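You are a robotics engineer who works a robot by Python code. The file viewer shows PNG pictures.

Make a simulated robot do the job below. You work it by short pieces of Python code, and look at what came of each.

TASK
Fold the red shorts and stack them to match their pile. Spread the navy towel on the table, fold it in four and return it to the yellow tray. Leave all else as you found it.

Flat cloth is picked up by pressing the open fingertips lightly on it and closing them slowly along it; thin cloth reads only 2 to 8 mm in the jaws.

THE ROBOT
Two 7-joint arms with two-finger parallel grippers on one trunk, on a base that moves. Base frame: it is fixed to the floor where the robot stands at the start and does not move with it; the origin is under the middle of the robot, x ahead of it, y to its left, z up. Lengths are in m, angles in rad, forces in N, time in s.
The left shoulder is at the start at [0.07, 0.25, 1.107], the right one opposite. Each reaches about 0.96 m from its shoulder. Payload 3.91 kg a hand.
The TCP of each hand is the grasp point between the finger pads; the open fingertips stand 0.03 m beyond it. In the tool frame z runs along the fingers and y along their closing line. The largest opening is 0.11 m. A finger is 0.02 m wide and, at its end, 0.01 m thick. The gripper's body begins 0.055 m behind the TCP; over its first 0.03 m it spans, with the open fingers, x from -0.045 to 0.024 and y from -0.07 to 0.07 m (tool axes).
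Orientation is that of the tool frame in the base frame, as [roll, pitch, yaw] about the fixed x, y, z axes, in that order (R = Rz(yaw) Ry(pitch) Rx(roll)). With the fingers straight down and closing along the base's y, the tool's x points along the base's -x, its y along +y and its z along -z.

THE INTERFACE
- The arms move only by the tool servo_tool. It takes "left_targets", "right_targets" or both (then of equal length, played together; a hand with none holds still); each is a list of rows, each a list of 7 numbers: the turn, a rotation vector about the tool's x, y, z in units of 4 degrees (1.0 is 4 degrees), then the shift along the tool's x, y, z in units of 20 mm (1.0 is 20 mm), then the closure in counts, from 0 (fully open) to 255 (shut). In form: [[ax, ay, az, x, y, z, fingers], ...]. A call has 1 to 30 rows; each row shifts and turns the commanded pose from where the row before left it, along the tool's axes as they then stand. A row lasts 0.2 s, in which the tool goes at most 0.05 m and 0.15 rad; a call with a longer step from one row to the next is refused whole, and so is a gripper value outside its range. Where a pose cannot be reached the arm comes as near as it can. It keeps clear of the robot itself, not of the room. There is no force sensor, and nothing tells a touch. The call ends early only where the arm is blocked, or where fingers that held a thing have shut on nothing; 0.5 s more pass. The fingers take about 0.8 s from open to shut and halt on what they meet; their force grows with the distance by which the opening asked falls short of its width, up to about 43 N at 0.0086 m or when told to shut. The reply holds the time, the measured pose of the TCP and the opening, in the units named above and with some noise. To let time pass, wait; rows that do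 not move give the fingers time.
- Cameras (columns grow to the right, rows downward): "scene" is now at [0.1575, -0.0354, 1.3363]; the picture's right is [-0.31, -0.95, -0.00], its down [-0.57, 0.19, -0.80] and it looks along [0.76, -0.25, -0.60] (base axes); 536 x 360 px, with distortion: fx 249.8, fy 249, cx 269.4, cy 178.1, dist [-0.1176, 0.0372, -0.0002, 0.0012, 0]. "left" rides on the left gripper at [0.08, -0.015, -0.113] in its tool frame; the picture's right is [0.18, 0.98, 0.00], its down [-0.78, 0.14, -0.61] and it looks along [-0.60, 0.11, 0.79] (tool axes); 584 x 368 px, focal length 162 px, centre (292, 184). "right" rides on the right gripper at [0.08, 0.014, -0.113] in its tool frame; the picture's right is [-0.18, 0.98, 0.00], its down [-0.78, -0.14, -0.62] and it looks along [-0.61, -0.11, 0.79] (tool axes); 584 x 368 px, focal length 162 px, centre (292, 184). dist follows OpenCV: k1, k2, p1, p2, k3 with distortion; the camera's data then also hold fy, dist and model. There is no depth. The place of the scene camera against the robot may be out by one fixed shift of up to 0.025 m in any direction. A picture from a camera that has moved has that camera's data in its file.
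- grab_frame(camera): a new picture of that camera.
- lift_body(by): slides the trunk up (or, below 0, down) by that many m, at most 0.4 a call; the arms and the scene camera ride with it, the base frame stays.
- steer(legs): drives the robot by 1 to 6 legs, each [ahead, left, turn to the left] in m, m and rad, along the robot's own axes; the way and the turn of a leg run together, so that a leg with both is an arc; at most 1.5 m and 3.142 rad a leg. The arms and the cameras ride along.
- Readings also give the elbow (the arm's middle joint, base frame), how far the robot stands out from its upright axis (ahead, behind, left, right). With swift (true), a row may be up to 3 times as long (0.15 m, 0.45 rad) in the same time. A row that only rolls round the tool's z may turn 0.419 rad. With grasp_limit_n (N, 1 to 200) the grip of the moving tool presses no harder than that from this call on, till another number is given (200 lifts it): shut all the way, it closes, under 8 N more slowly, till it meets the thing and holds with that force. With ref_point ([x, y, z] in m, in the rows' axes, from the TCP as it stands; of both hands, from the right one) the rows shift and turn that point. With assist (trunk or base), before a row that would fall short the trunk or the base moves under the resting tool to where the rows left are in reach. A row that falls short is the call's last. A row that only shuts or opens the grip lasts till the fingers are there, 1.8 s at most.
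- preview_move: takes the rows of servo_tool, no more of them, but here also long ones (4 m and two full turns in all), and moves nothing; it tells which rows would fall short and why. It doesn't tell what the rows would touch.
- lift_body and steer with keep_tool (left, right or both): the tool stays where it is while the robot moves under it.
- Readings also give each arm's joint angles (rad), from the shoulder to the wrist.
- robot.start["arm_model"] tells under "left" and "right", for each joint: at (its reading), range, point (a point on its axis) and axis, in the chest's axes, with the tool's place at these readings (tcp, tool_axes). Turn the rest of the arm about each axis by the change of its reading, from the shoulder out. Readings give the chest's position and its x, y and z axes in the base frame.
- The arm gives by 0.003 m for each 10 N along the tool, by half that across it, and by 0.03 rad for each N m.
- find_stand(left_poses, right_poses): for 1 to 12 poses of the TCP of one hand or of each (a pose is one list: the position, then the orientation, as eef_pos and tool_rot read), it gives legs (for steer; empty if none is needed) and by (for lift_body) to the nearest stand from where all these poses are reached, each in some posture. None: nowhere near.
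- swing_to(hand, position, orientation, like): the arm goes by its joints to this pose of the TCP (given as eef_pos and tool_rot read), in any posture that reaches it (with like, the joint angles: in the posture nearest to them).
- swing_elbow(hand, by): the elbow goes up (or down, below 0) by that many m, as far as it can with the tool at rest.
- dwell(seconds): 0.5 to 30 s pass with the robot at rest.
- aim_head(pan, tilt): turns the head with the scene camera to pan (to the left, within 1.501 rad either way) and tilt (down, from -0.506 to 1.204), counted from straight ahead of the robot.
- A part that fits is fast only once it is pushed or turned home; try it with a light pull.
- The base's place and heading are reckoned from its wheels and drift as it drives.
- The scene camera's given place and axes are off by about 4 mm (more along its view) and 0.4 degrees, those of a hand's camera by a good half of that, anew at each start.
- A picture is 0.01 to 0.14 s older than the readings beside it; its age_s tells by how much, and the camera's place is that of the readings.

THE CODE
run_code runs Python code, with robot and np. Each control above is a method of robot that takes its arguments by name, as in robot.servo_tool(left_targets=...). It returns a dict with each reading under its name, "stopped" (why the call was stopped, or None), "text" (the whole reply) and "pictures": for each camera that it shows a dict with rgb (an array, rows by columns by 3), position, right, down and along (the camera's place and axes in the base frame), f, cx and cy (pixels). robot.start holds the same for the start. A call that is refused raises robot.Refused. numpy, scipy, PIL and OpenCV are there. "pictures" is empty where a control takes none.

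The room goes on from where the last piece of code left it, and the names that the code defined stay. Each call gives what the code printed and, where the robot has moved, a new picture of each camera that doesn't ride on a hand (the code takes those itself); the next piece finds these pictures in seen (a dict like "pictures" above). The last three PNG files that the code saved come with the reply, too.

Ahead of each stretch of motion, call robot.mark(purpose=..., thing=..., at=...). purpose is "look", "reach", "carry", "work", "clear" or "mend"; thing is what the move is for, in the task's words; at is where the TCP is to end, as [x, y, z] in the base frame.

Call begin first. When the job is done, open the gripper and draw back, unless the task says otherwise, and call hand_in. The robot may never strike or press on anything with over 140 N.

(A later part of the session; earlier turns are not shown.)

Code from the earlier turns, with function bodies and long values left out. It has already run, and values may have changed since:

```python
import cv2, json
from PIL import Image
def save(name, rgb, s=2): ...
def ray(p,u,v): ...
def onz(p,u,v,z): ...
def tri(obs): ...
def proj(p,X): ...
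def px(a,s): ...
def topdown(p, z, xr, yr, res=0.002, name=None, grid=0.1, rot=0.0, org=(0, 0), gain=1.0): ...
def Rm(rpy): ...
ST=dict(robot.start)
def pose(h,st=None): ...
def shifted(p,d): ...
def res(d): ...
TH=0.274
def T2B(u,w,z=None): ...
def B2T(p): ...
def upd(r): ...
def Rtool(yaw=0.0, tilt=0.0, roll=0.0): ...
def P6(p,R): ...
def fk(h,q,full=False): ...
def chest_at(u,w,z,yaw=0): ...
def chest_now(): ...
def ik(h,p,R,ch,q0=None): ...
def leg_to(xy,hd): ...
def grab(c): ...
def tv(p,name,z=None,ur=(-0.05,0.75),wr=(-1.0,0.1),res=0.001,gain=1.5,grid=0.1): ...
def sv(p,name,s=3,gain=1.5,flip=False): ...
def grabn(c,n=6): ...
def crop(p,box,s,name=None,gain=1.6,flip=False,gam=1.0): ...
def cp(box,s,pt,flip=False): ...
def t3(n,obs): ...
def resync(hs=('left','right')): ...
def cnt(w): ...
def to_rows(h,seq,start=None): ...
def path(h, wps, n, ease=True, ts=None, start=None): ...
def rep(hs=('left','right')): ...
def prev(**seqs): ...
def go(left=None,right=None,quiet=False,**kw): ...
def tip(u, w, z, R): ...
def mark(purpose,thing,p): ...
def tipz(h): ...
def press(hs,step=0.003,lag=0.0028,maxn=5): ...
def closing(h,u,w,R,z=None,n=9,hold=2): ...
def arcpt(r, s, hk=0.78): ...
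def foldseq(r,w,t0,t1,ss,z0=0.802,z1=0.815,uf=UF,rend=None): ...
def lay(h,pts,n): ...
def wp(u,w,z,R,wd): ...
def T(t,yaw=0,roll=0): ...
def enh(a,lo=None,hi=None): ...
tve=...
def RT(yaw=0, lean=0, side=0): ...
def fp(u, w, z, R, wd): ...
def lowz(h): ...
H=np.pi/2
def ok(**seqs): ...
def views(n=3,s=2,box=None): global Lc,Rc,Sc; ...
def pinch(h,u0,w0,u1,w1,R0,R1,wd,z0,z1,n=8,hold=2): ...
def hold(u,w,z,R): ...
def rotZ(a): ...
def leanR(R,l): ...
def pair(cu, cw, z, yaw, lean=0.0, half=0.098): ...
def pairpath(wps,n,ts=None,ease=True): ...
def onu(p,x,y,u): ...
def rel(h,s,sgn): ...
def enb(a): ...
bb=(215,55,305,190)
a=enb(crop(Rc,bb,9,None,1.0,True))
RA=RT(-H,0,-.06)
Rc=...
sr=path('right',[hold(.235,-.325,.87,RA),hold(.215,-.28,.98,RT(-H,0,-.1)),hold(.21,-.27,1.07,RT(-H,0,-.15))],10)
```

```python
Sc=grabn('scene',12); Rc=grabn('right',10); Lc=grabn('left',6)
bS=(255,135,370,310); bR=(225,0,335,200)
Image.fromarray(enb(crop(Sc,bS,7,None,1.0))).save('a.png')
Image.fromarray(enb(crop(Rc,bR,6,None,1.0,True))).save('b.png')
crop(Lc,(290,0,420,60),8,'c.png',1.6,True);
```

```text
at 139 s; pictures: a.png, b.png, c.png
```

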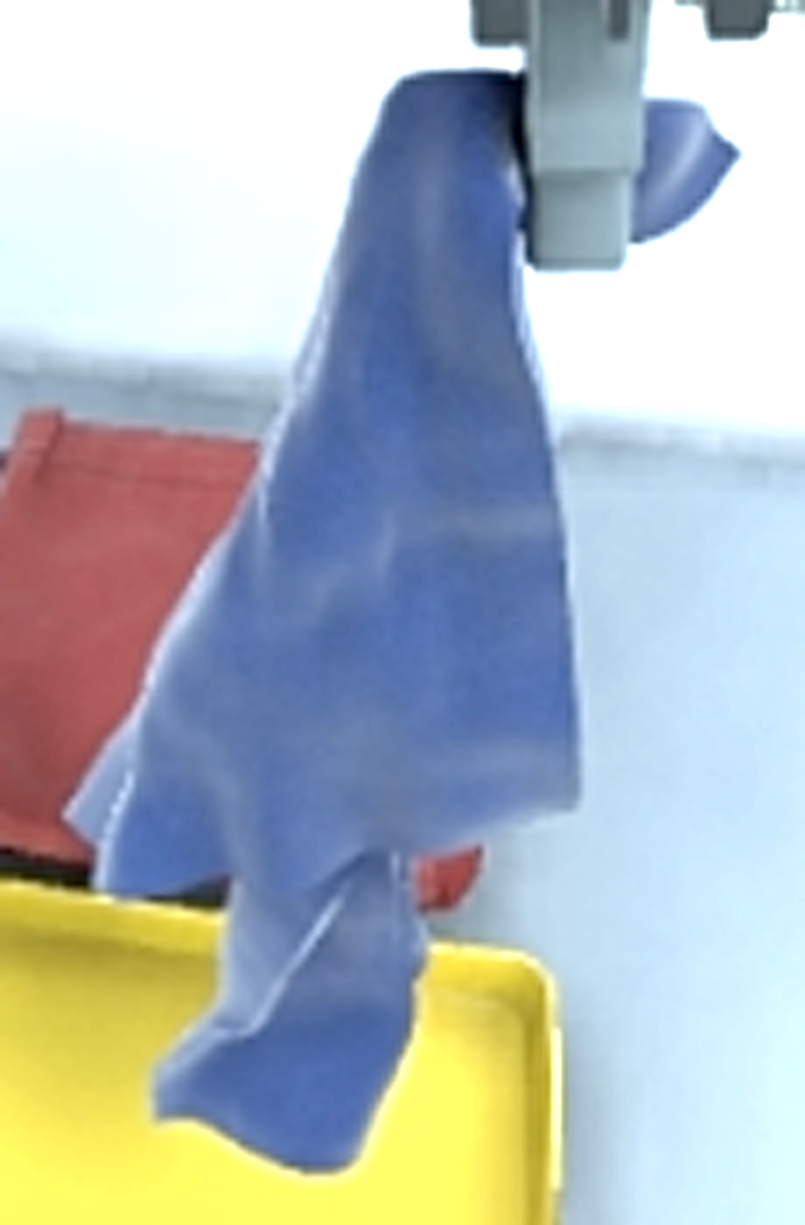

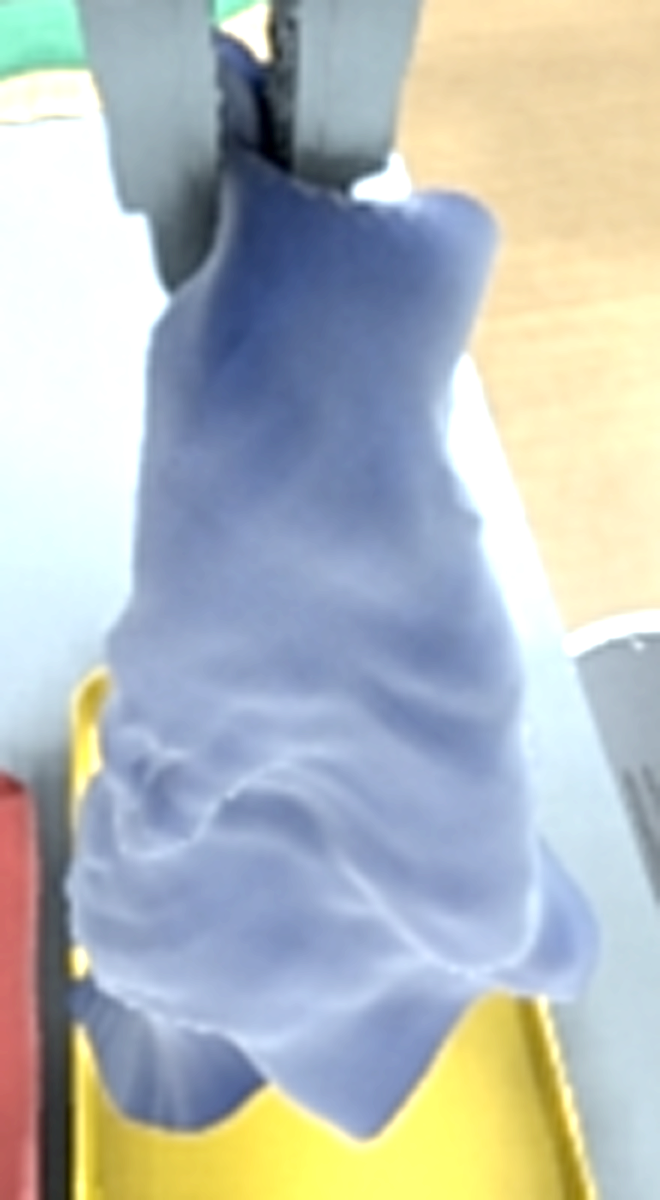

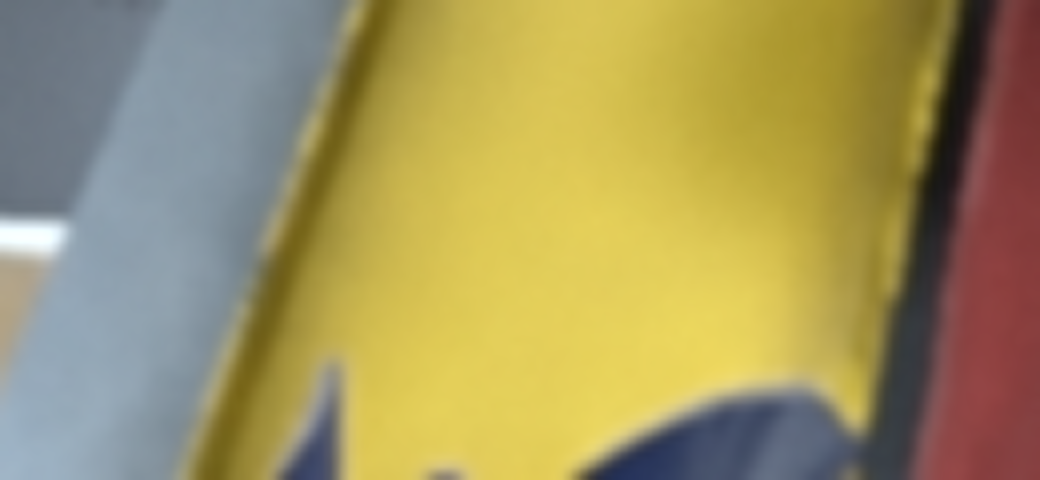

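```python
bL=(290,0,420,60)
t3('left tip',[(Sc,*cp(bS,7,(105,895))),(Rc,*cp(bR,6,(370,1135),True)),(Lc,*cp(bL,8,(335,355),True))])
t3('left tip S/R',[(Sc,*cp(bS,7,(105,895))),(Rc,*cp(bR,6,(370,1135),True))])
t3('left tip S/L',[(Sc,*cp(bS,7,(105,895))),(Lc,*cp(bL,8,(335,355),True))])
t3('right corner',[(Sc,*cp(bS,7,(578,805))),(Rc,*cp(bR,6,(490,205),True))])
t3('bottom tip',[(Sc,*cp(bS,7,(155,1115))),(Rc,*cp(bR,6,(580,995),True))])
t3('bottom tip',[(Sc,*cp(bS,7,(155,1115))),(Rc,*cp(bR,6,(370,1135),True))])
t3('bottom tip',[(Sc,*cp(bS,7,(155,1115))),(Lc,*cp(bL,8,(335,355),True))])
t3('far-left',[(Sc,*cp(bS,7,(65,815))),(Rc,*cp(bR,6,(180,1130),True))])
t3('far-left',[(Sc,*cp(bS,7,(65,815))),(Lc,*cp(bL,8,(800,388),True))])
im=enb(crop(Rc,bR,6,None,1.0,True)).copy()
for pt,col in [((578,805),(255,0,0)),((105,895),(0,255,0)),((155,1115),(255,0,255)),((300,900),(255,128,0)),((330,1172),(0,255,255))]:
    o,d=ray(Sc,*cp(bS,7,pt))
    for z in np.arange(1.25,0.85,-0.05):
        X=o+d*(z-o[2])/d[2]; uv=proj(Rc,X)[0]
        x=int((bR[2]-bR[0])*6-1-((uv[0]-bR[0]+.5)*6)); y=int((bR[3]-bR[1])*6-1-((uv[1]-bR[1]+.5)*6))
        cv2.circle(im,(x,y),4,col,-1); cv2.putText(im,'%.2f'%z,(x+5,y),0,.45,col,1)
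Image.fromarray(im).save('b.png')
```

```text
left tip [ 0.1877 -0.1646  1.0932] [0.0139, 0.0155, 0.021]
left tip S/R [ 0.2023 -0.1682  1.0725] [0.0082, 0.0082]
left tip S/L [ 0.1781 -0.1662  1.1   ] [0.0154, 0.0154]
right corner [ 0.1325 -0.303   1.2961] [0.0206, 0.0206]
bottom tip [ 0.129  -0.1899  1.0771] [0.0118, 0.0118]
bottom tip [ 0.1934 -0.177   0.9136] [0.0207, 0.0207]
bottom tip [ 0.155  -0.1964  1.0043] [0.0045, 0.0045]
far-left [ 0.2598 -0.1624  1.0255] [0.0089, 0.0089]
far-left [ 0.266  -0.1612  1.0276] [0.0111, 0.0111]
at 139 s; pictures: b.png
```

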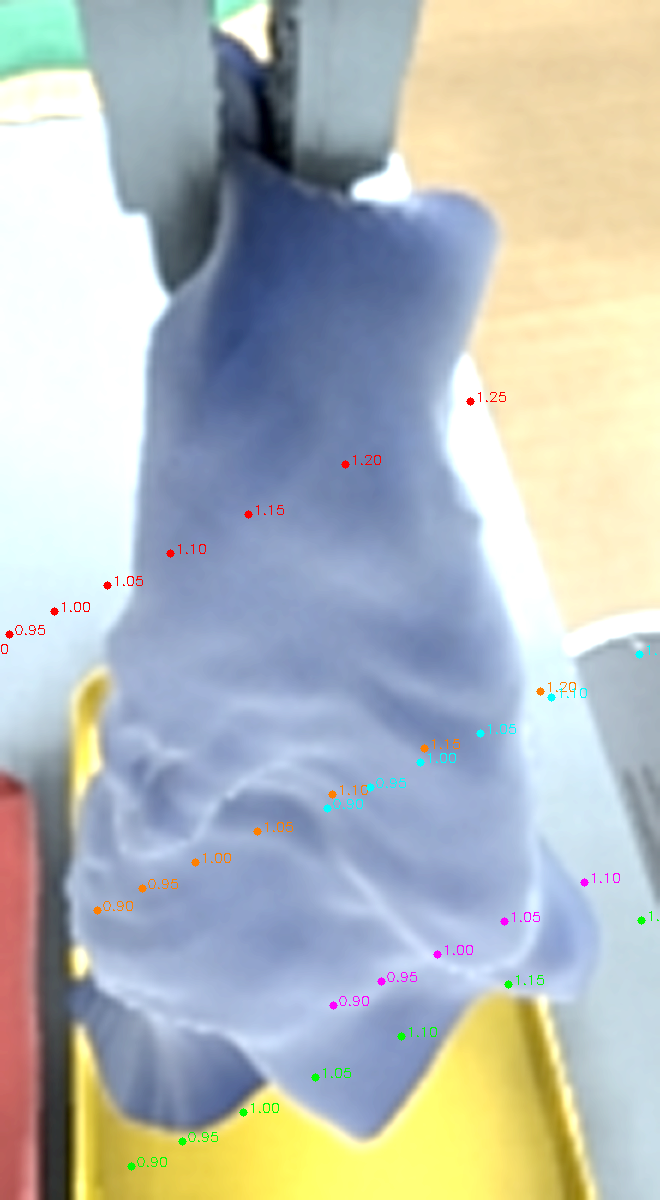

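```python
mark('carry','navy towel',T2B(.125,-.65,1.40))
lg=leg_to(T2B(-.33,-.60),TH); print(lg)
r=upd(robot.steer(legs=[lg])); resync(); print(B2T(ST['robot x, y, heading'][:2]),ST['robot x, y, heading']); rep()
Rg=RT(np.pi,1.0)   # left: fingers forward and down, camera on top
Rg=rotZ(-0.5)@Rg
for n in (18,20,22):
    sr=path('right',[hold(.29,-.66,1.40,RT(-np.pi,0.1,0))],n)
    sl=path('left',[fp(.10,-.42,1.27,rotZ(-.3)@RT(H+.9,.6),.065),fp(.12,-.53,1.19,Rg,.07)],n)
    if ok(left=sl,right=sr): break
```

```text
[-0.08299259566364661, -0.3858904966986806, 0.014000000000000012]
[-0.329  -0.5953] [0.3663, -0.6791, 0.275]
left T [ 0.1571 -0.3132  1.3584] err [0. 0. 0.] rot err 0.000 w 0.0599 q [2.047, 1.161, -1.723, 2.122, -1.281, 1.466, -0.578] elb [-0.099   0.0134  1.485 ]
right T [ 0.1251 -0.6445  1.4008] err [0. 0. 0.] rot err 0.000 w 0.0085 q [2.264, 0.375, -1.841, 1.906, -0.986, 1.534, -0.197] elb [ 0.0359 -0.9739  1.645 ]
left max step 0.019 m 0.098 rad
right max step 0.012 m 0.116 rad
left hand would fall short: row 8, 9, 10, 11, 12, 13, 14, 15, 16, 17, 18 (row 8: joint 4 at its end (1 is at the shoulder); short by 0.01 m and 0.052 rad; the last pose is in reach with the trunk moved by -0.25 m; with assist the robot looks for a place from which the rows are in reach)
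left max step 0.017 m 0.088 rad
right max step 0.011 m 0.105 rad
left hand would fall short: row 9, 10, 11, 12, 13, 14, 15, 16, 17, 18, 19, 20 (row 9: joint 4 at its end (1 is at the shoulder); short by 0.013 m and 0.07 rad; the last pose is in reach with the trunk moved by -0.25 m; with assist the robot looks for a place from which the rows are in reach)
left max step 0.015 m 0.080 rad
right max step 0.010 m 0.095 rad
left hand would fall short: row 10, 11, 12, 13, 14, 15, 16, 17, 18, 19, 20, 21, 22 (row 10: joint 4 at its end (1 is at the shoulder); short by 0.014 m and 0.07 rad; the last pose is in reach with the trunk moved by -0.25 m; with assist the robot looks for a place from which the rows are in reach)
at 142 s; pictures: scene
```

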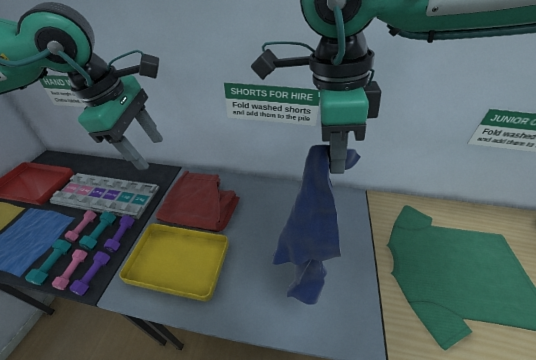

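```python
Sprev=grabn('scene',6); Pprev=pose('right')
sr=path('right',[hold(.35,-.66,1.39,RT(-np.pi,0.15,0))],18)
if ok(right=sr):
    mark('carry','navy towel, next corner toward the left hand',sr[-1][0])
    go(right=sr)
    Sc=grabn('scene',12); Rc=grabn('right',8)
    bS=(270,70,400,270)
    Image.fromarray(np.hstack([enb(crop(Sprev,(250,120,380,320),6,None,1.0)),enb(crop(Sc,bS,6,None,1.0))])).save('a.png')
    sv(Rc,'b.png',2,1.5,True)
```

```text
right max step 0.016 m 0.117 rad
every row is in reach
t 151.4 chest z 1.4065
right T [ 0.3453 -0.6596  1.4222] err [-0.0002  0.0004  0.001 ] rot err 0.007 w 0.006 q [2.244, 0.248, -2.117, 1.323, -0.972, 1.347, 0.86] elb [ 0.0531 -0.9271  1.6431]
at 153 s; pictures: scene, a.png, b.png
```

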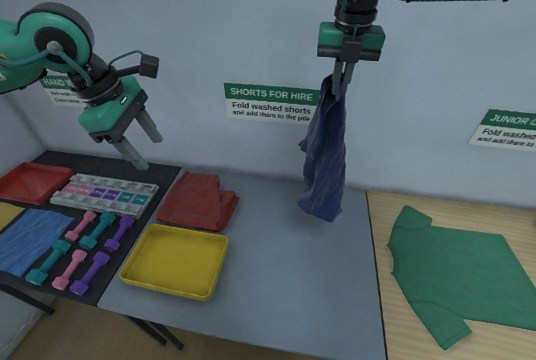

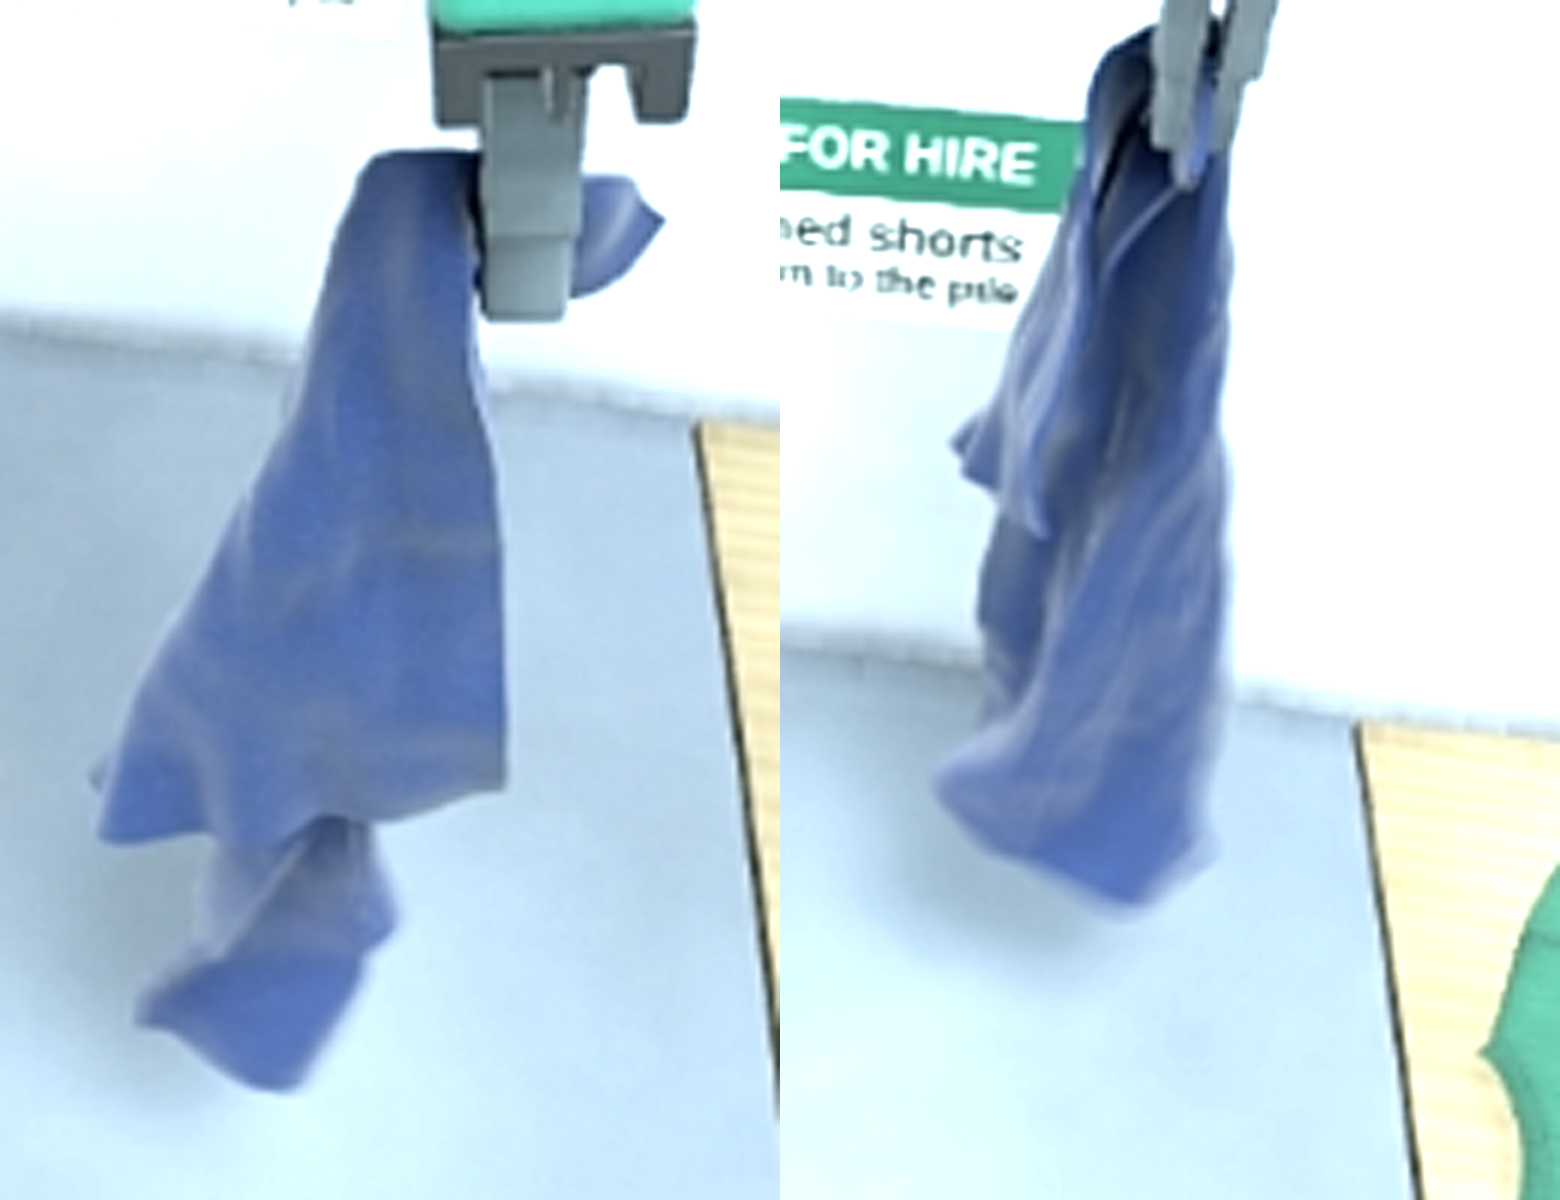

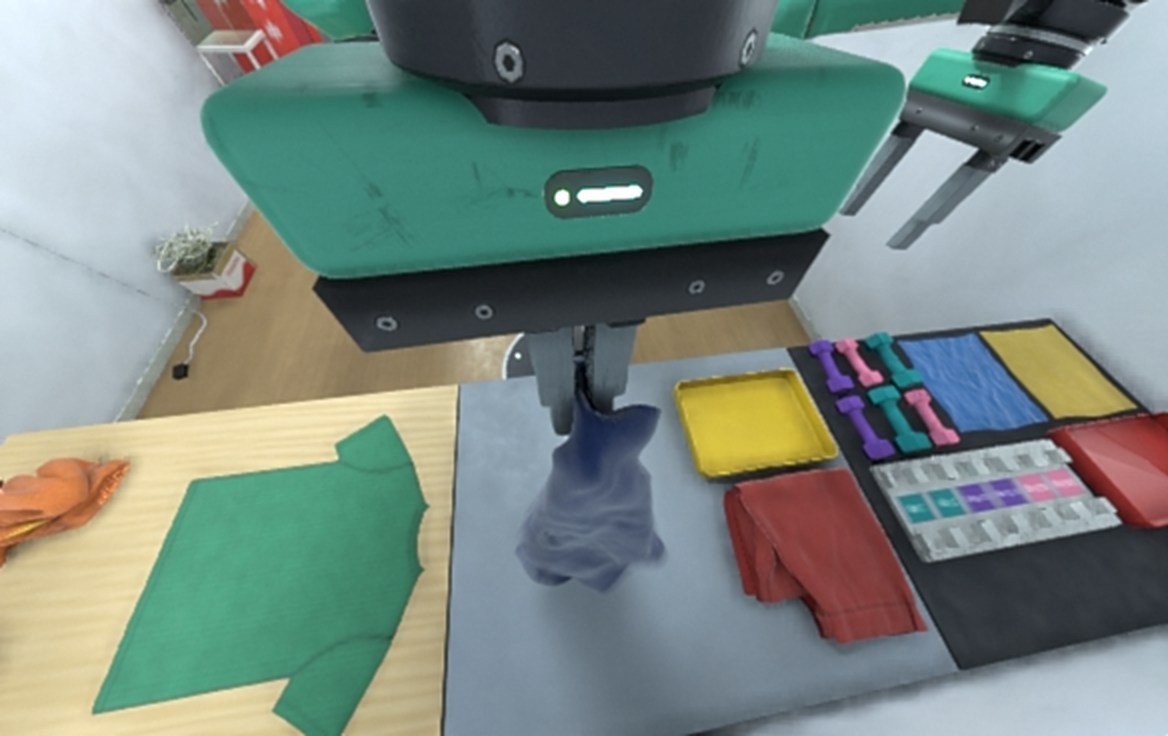

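```python
def moved(p,P0,P1,yaw):
    t0=P0[0]+0.02*P0[1][:,2]; t1=P1[0]+0.02*P1[1][:,2]; Z=rotZ(yaw); q=dict(p)
    q['position']=t1+Z@(np.array(p['position'])-t0)
    for k in('right','down','along'): q[k]=Z@np.array(p[k])
    return q
Sm=moved(Sprev,Pprev,pose('right'),-H); b0=(250,120,380,320)
B=t3('B',[(Sm,*cp(b0,6,(506,790))),(Sc,*cp(bS,6,(260,535)))])
t3('tip A',[(Sm,*cp(b0,6,(664,220))),(Sc,*cp(bS,6,(408,185)))])
t3('flute',[(Sm,*cp(b0,6,(100,840))),(Sc,*cp(bS,6,(172,442)))])
t3('bottom',[(Sm,*cp(b0,6,(280,1092))),(Sc,*cp(bS,6,(155,790)))])
t3('bottom',[(Sm,*cp(b0,6,(280,1092))),(Sc,*cp(bS,6,(350,905)))])
t3('bottom2',[(Sm,*cp(b0,6,(135,1020))),(Sc,*cp(bS,6,(155,790)))])
fr=[grab('scene') for _ in range(4)]
Image.fromarray(np.hstack([enb(crop(f,(285,60,365,240),5,None,1.0)) for f in fr])).save('a.png')
print(robot.grab_frame(camera='scene').keys())
```

```text
B [ 0.3208 -0.6259  1.2265] [0.0039, 0.0039]
tip A [ 0.3096 -0.6658  1.3992] [0.011, 0.011]
flute [ 0.439  -0.5963  1.1937] [0.0085, 0.0085]
bottom [ 0.3699 -0.5993  1.0138] [0.0008, 0.0008]
bottom [ 0.3723 -0.6801  0.9079] [0.0394, 0.0394]
bottom2 [ 0.4249 -0.6176  0.9691] [0.022, 0.022]
dict_keys(['stopped', 'text', 'taken', 'pictures'])
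at 157 s; pictures: a.png
```

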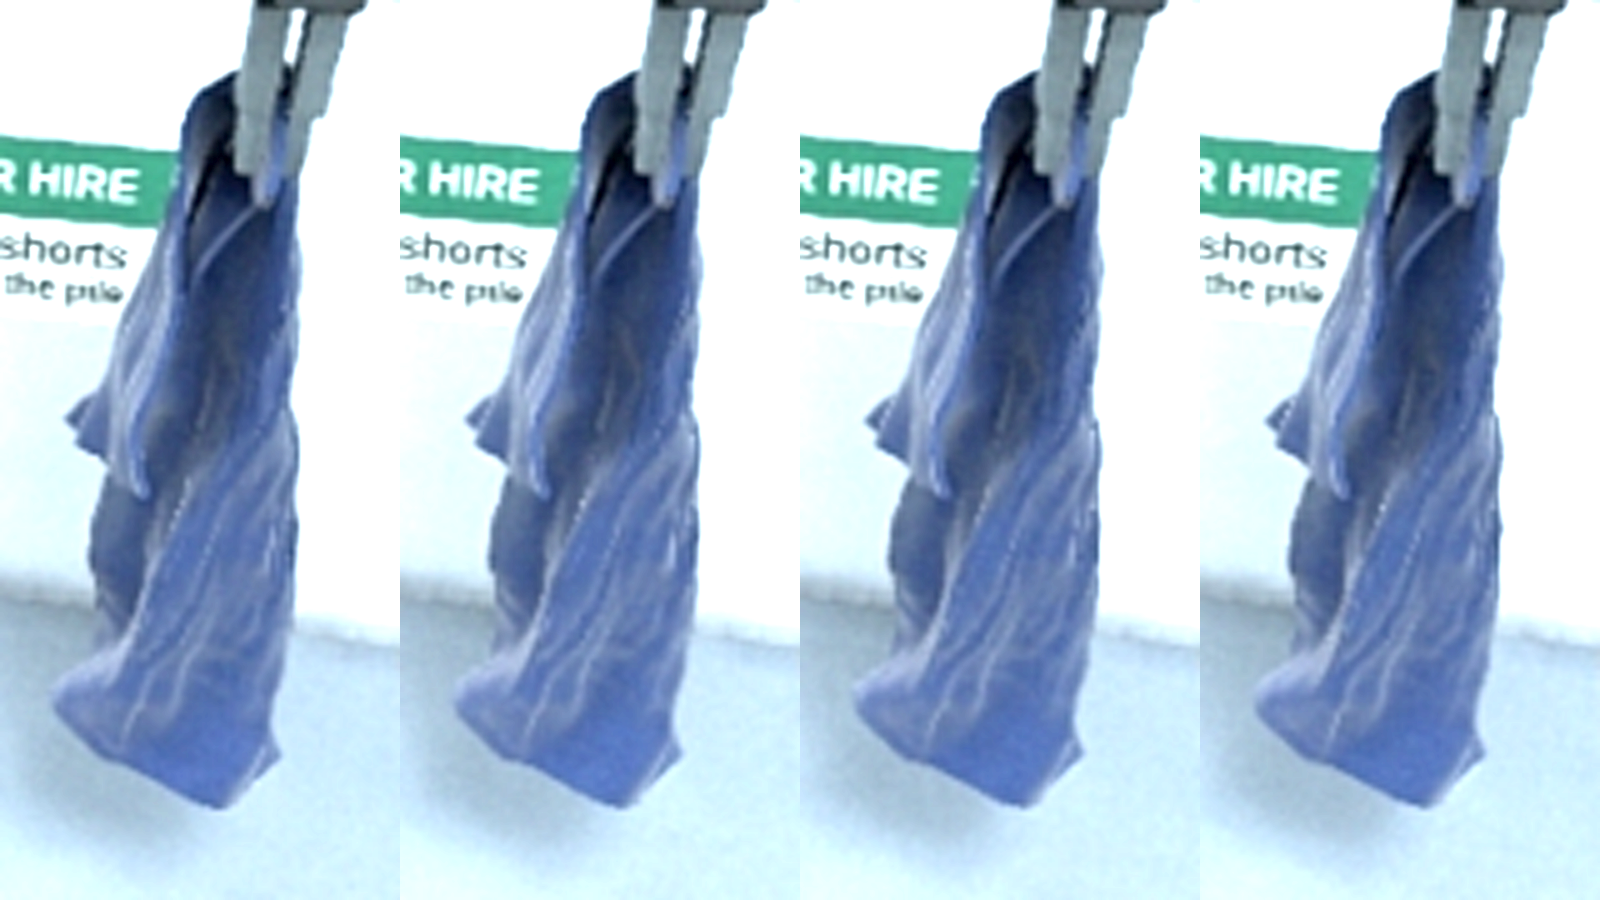

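```python
def tp(u,w,z,R,wd): return (T2B(u,w,z)-0.03*R[:,2],R,cnt(wd))
Rg=rotZ(-0.12)@RT(np.pi,H-0.15)
for n in (18,20,22,24):
    sl=path('left',[tp(.235,-.50,1.28,rotZ(-.35)@RT(H+1.15,.75),.05),tp(.265,-.619,1.256,Rg,.045)],n,ts=[.6,1])
    if ok(left=sl):
        mark('reach','second corner of the navy towel',sl[-1][0])
        go(left=sl); break
Lc=grabn('left',6); Sc=grabn('scene',6)
sv(Lc,'a.png',2.5,1.5); crop(Sc,(230,60,400,260),6,'b.png',1.9);
```

```text
left max step 0.024 m 0.149 rad
every row is in reach
STEP TOO LONG
left max step 0.021 m 0.136 rad
every row is in reach
t 162.4 chest z 1.4062
left T [ 0.2358 -0.6157  1.2605] err [ 0.0003 -0.0002  0.    ] rot err 0.001 w 0.0449 q [1.969, 0.059, -2.279, 2.135, -2.855, 1.63, 2.37] elb [ 0.1152 -0.3365  1.5489]
at 164 s; pictures: scene, a.png, b.png
```

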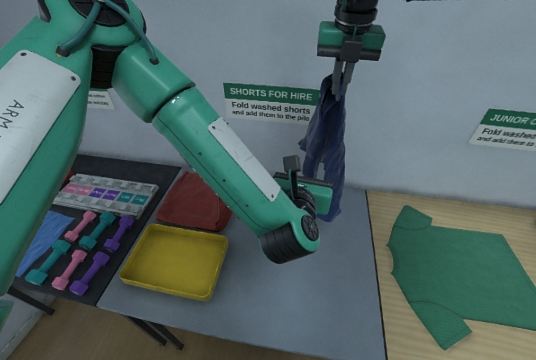

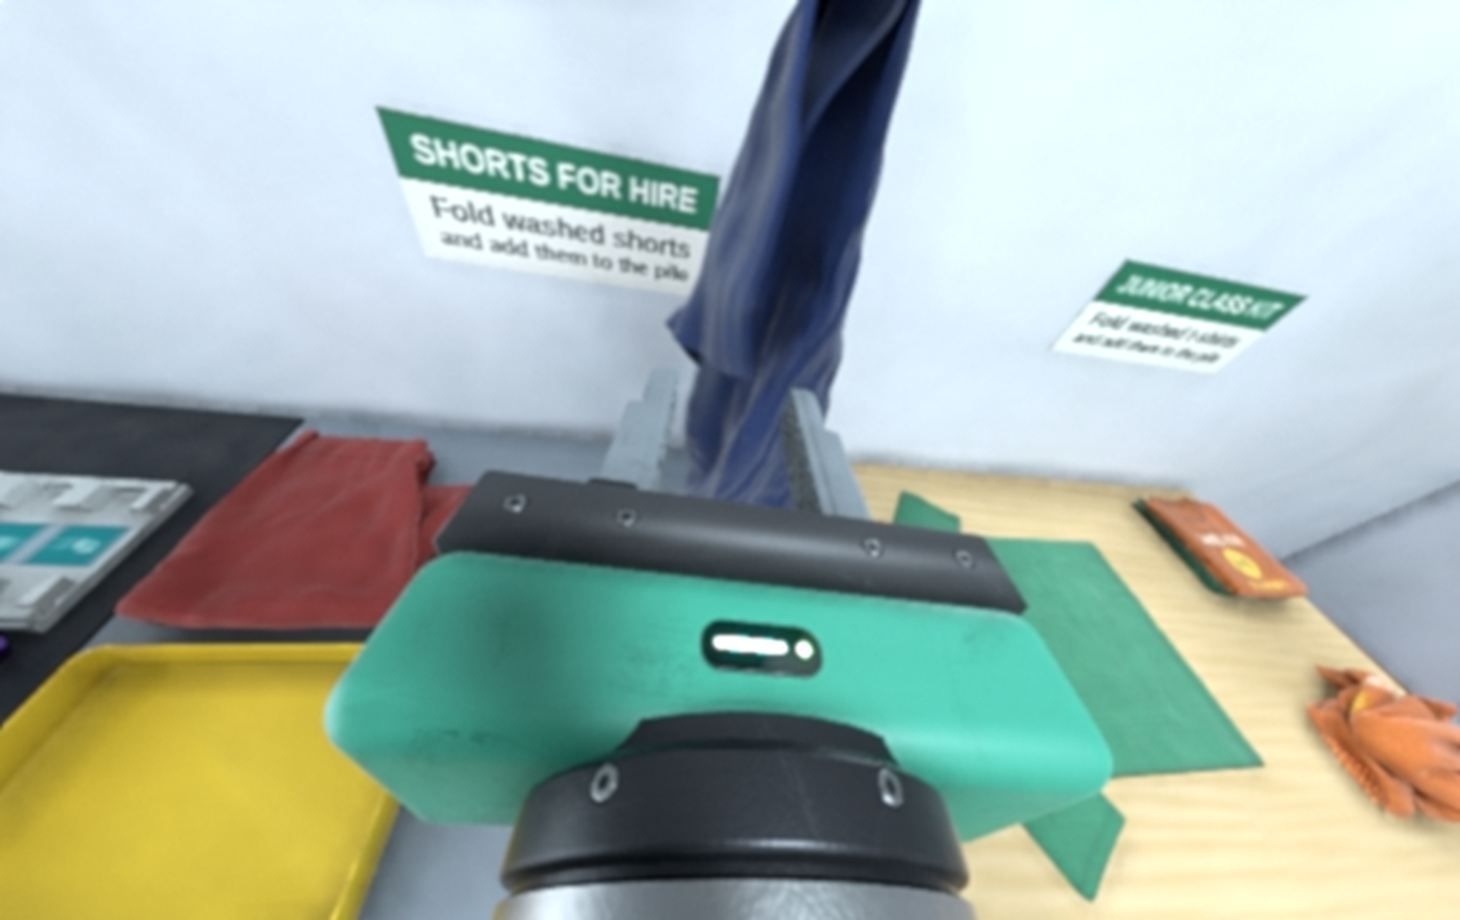

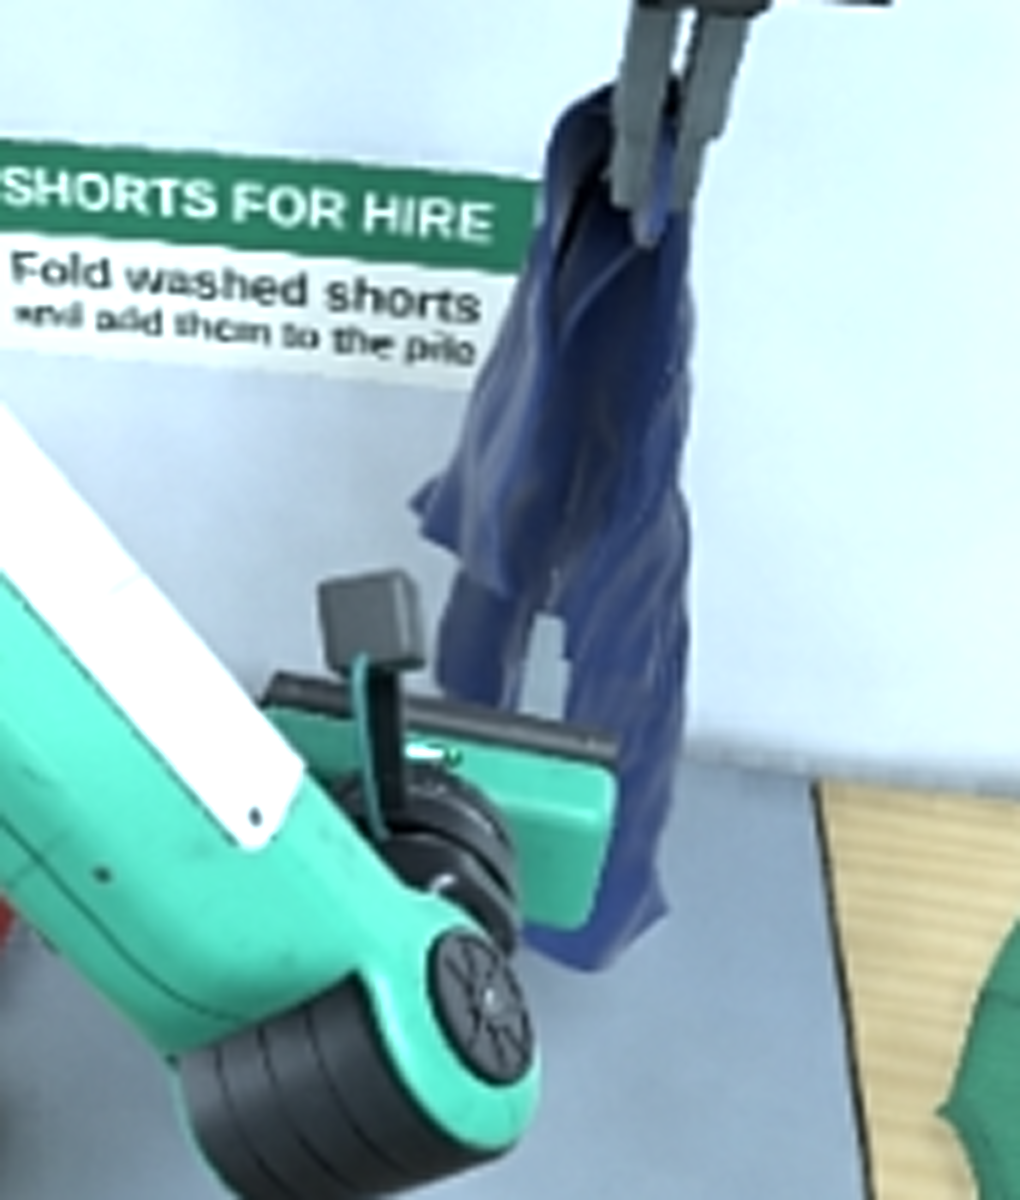

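```python
bL=(255,60,355,200); im=enb(crop(Lc,bL,8,None,1.0)).copy()
o,d=ray(fr[-1],*cp((285,60,365,240),5,(147,497)))
for z in np.arange(1.28,1.17,-0.02):
    X=o+d*(z-o[2])/d[2]; uv=proj(Lc,X)[0]; x,y=int((uv[0]-bL[0]+.5)*8),int((uv[1]-bL[1]+.5)*8)
    cv2.circle(im,(x,y),3,(255,0,0),-1); cv2.putText(im,'%.2f u%.3f w%.3f'%(z,*B2T(X)[:2]),(x+30,y),0,.5,(255,255,0),1)
Image.fromarray(np.hstack([enb(crop(Lc,bL,8,None,1.0)),im])).save('a.png')
```

```text
at 164 s; pictures: a.png
```

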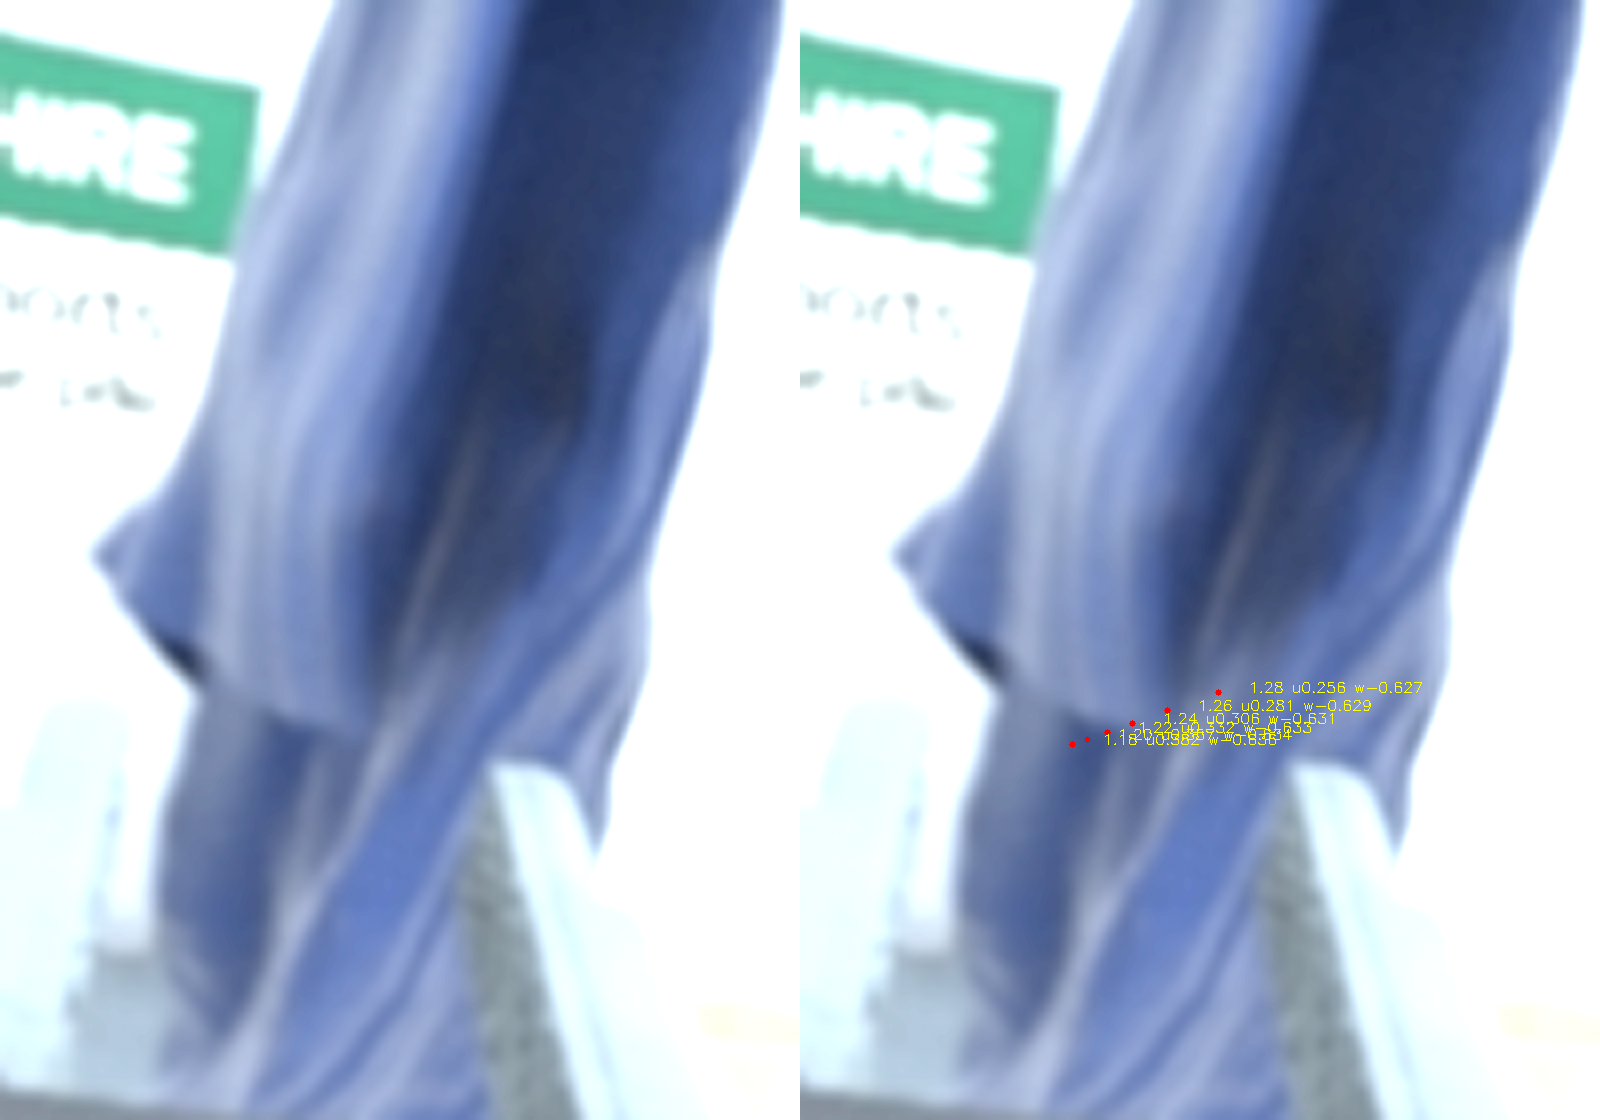

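```python
sl=path('left',[tp(.345,-.627,1.246,Rg,.042)],7)
if ok(left=sl):
    mark('reach','second corner of the navy towel',sl[-1][0])
    go(left=sl)
Lc=grabn('left',6); Sc=grabn('scene',6); Rc=grabn('right',4)
Image.fromarray(enb(crop(Lc,(225,40,365,210),7,None,1.0))).save('a.png'); crop(Sc,(260,100,380,220),8,'b.png',2.0); crop(Rc,(200,40,380,200),6,'c.png',1.7,True);
```

```text
left max step 0.015 m 0.000 rad
every row is in reach
t 165.8 chest z 1.4058
left T [ 0.3152 -0.6236  1.2497] err [-0.0003 -0.0001 -0.0008] rot err 0.002 w 0.0419 q [1.991, 0.014, -2.377, 1.916, -2.857, 1.407, 2.416] elb [ 0.1123 -0.3535  1.5571]
at 166 s; pictures: scene, a.png, b.png, c.png
```

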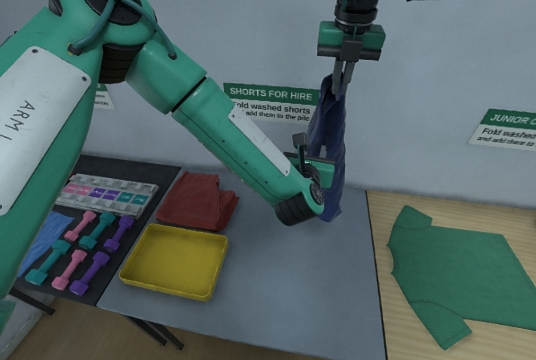

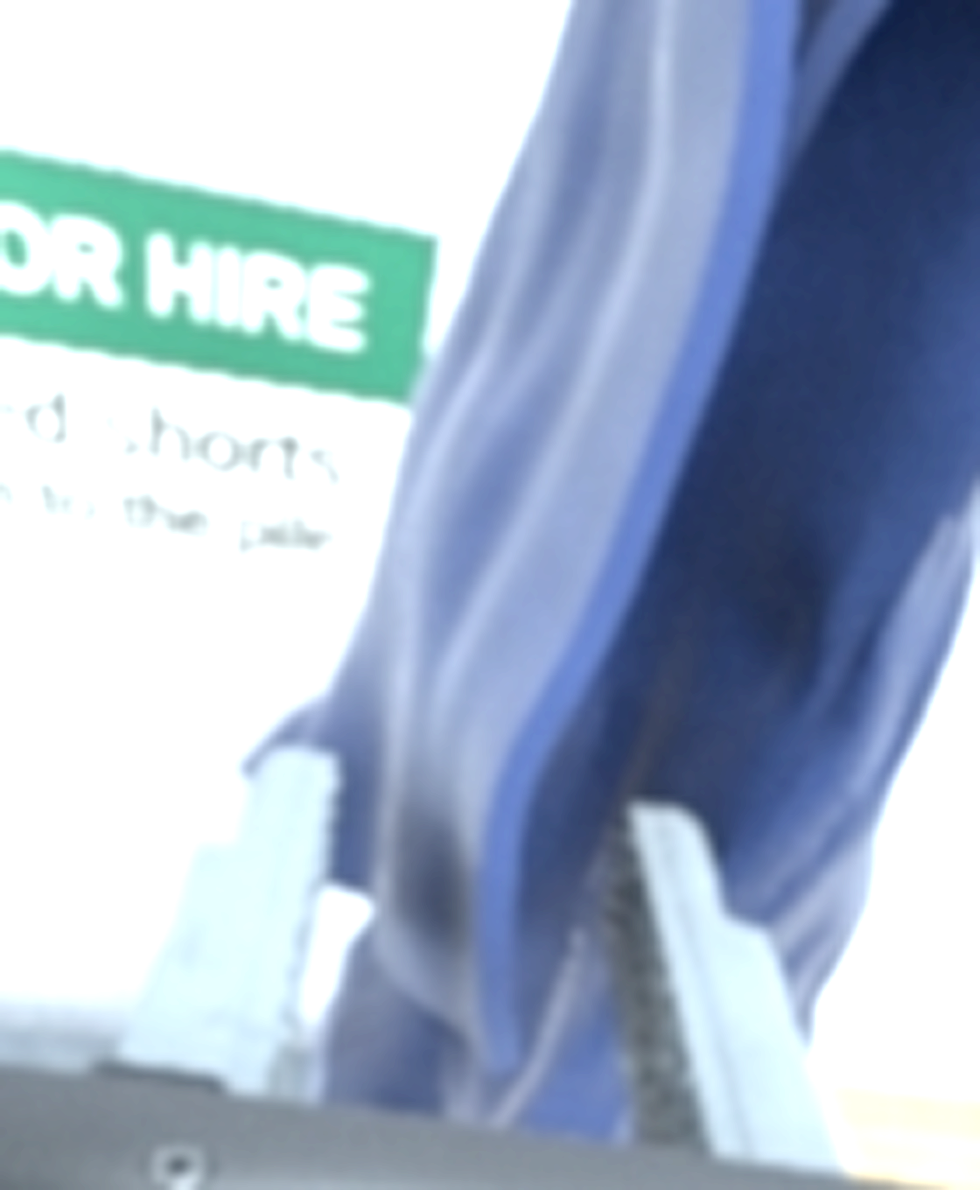

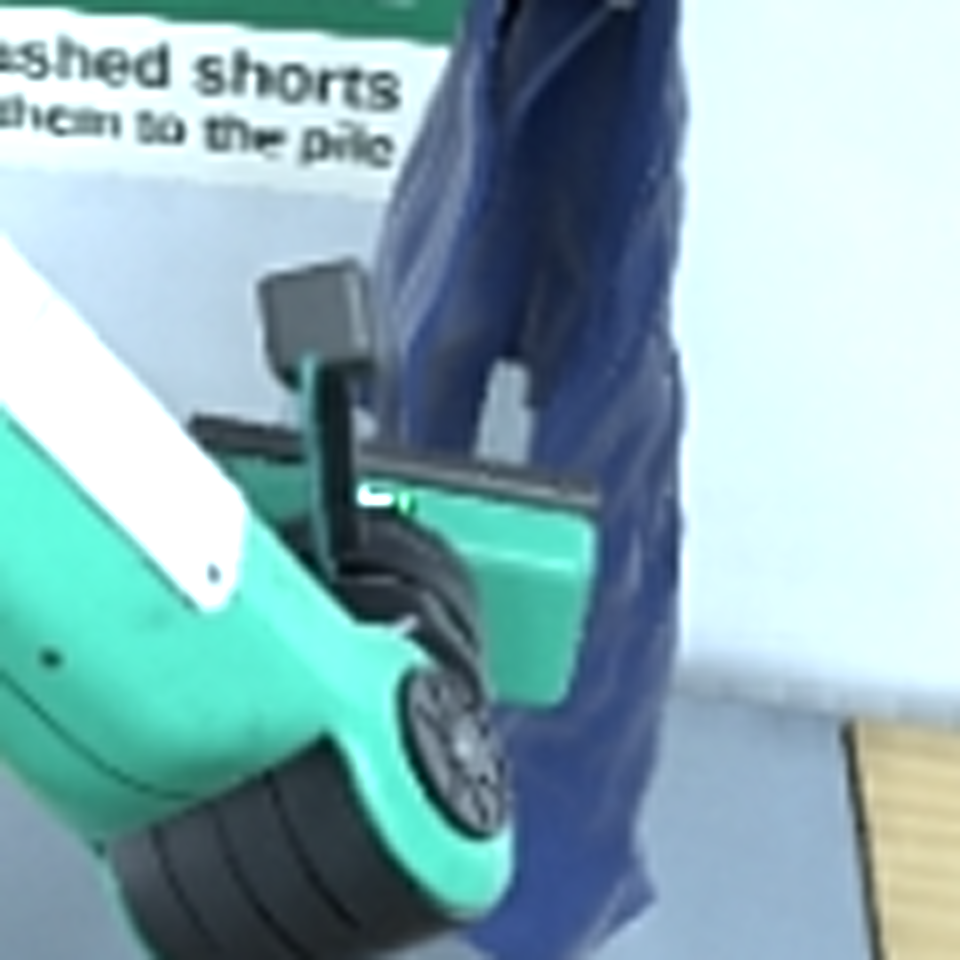

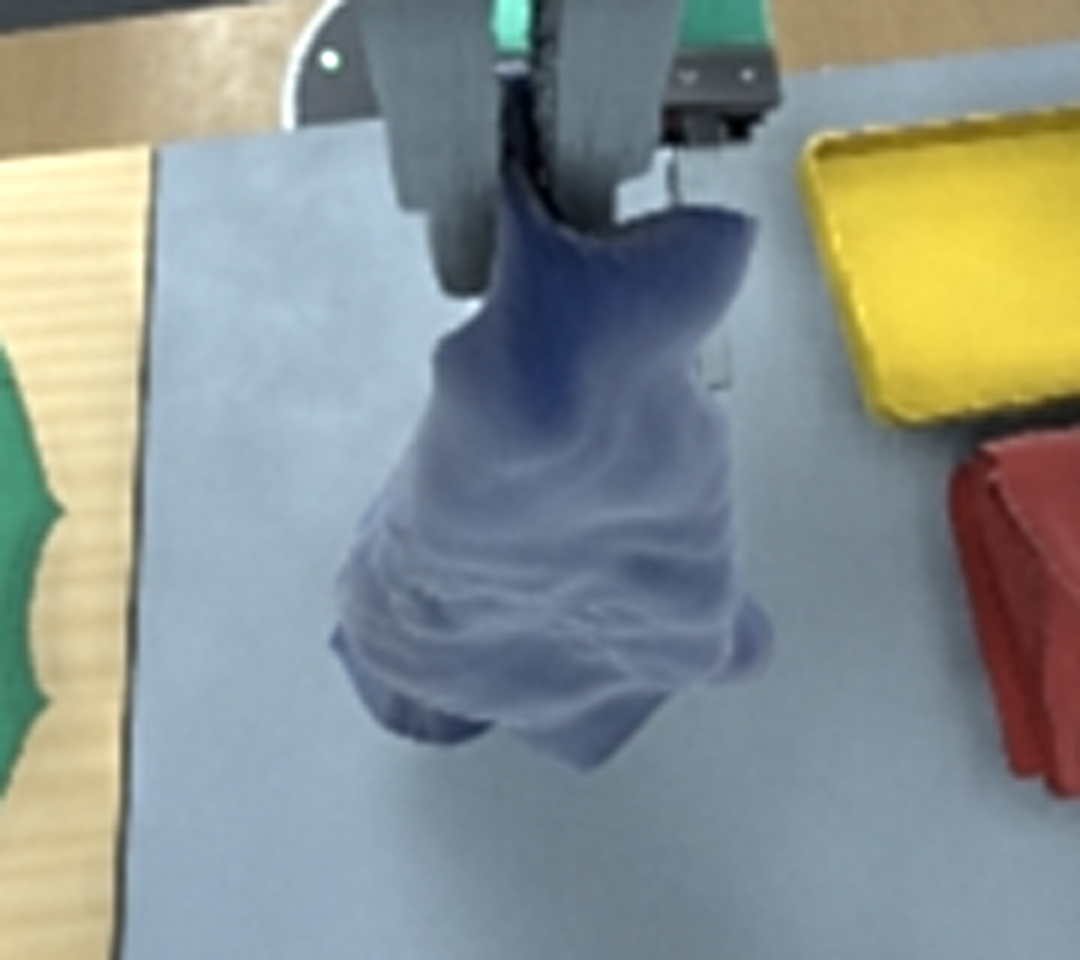

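```python
t3('B',[(Lc,*cp((225,40,365,210),7,(500,1075))),(fr[-1],*cp((285,60,365,240),5,(147,497))),(Sm,*cp(b0,6,(506,790)))])
sl=[tp(.345,-.627,1.246,Rg,wd) for wd in (.03,.018,.006,0,0,0)]
mark('reach','second corner of the navy towel',sl[-1][0])
go(left=sl); rep(['right'])
Lc=grabn('left',4)
Image.fromarray(enb(crop(Lc,(225,40,365,210),7,None,1.0))).save('a.png')
print(np.linalg.norm((pose('left')[0]+.02*pose('left')[1][:,2])-(pose('right')[0]+.02*pose('right')[1][:,2])))
```

```text
B [ 0.32   -0.6296  1.2245] [0.0031, 0.0043, 0.0059]
t 168.1 chest z 1.4058
left T [ 0.315  -0.6234  1.2506] err [-0.0006  0.0001  0.0001] rot err 0.005 w 0.0031 q [1.995, 0.017, -2.375, 1.918, -2.852, 1.403, 2.41] elb [ 0.1119 -0.3522  1.5568]
right T [ 0.3455 -0.6617  1.4221] err [-0.0001 -0.0017  0.0009] rot err 0.007 w 0.006 q [2.253, 0.244, -2.126, 1.325, -0.963, 1.342, 0.859] elb [ 0.0511 -0.9264  1.6451]
0.1595272864451053
at 168 s; pictures: scene, a.png
```

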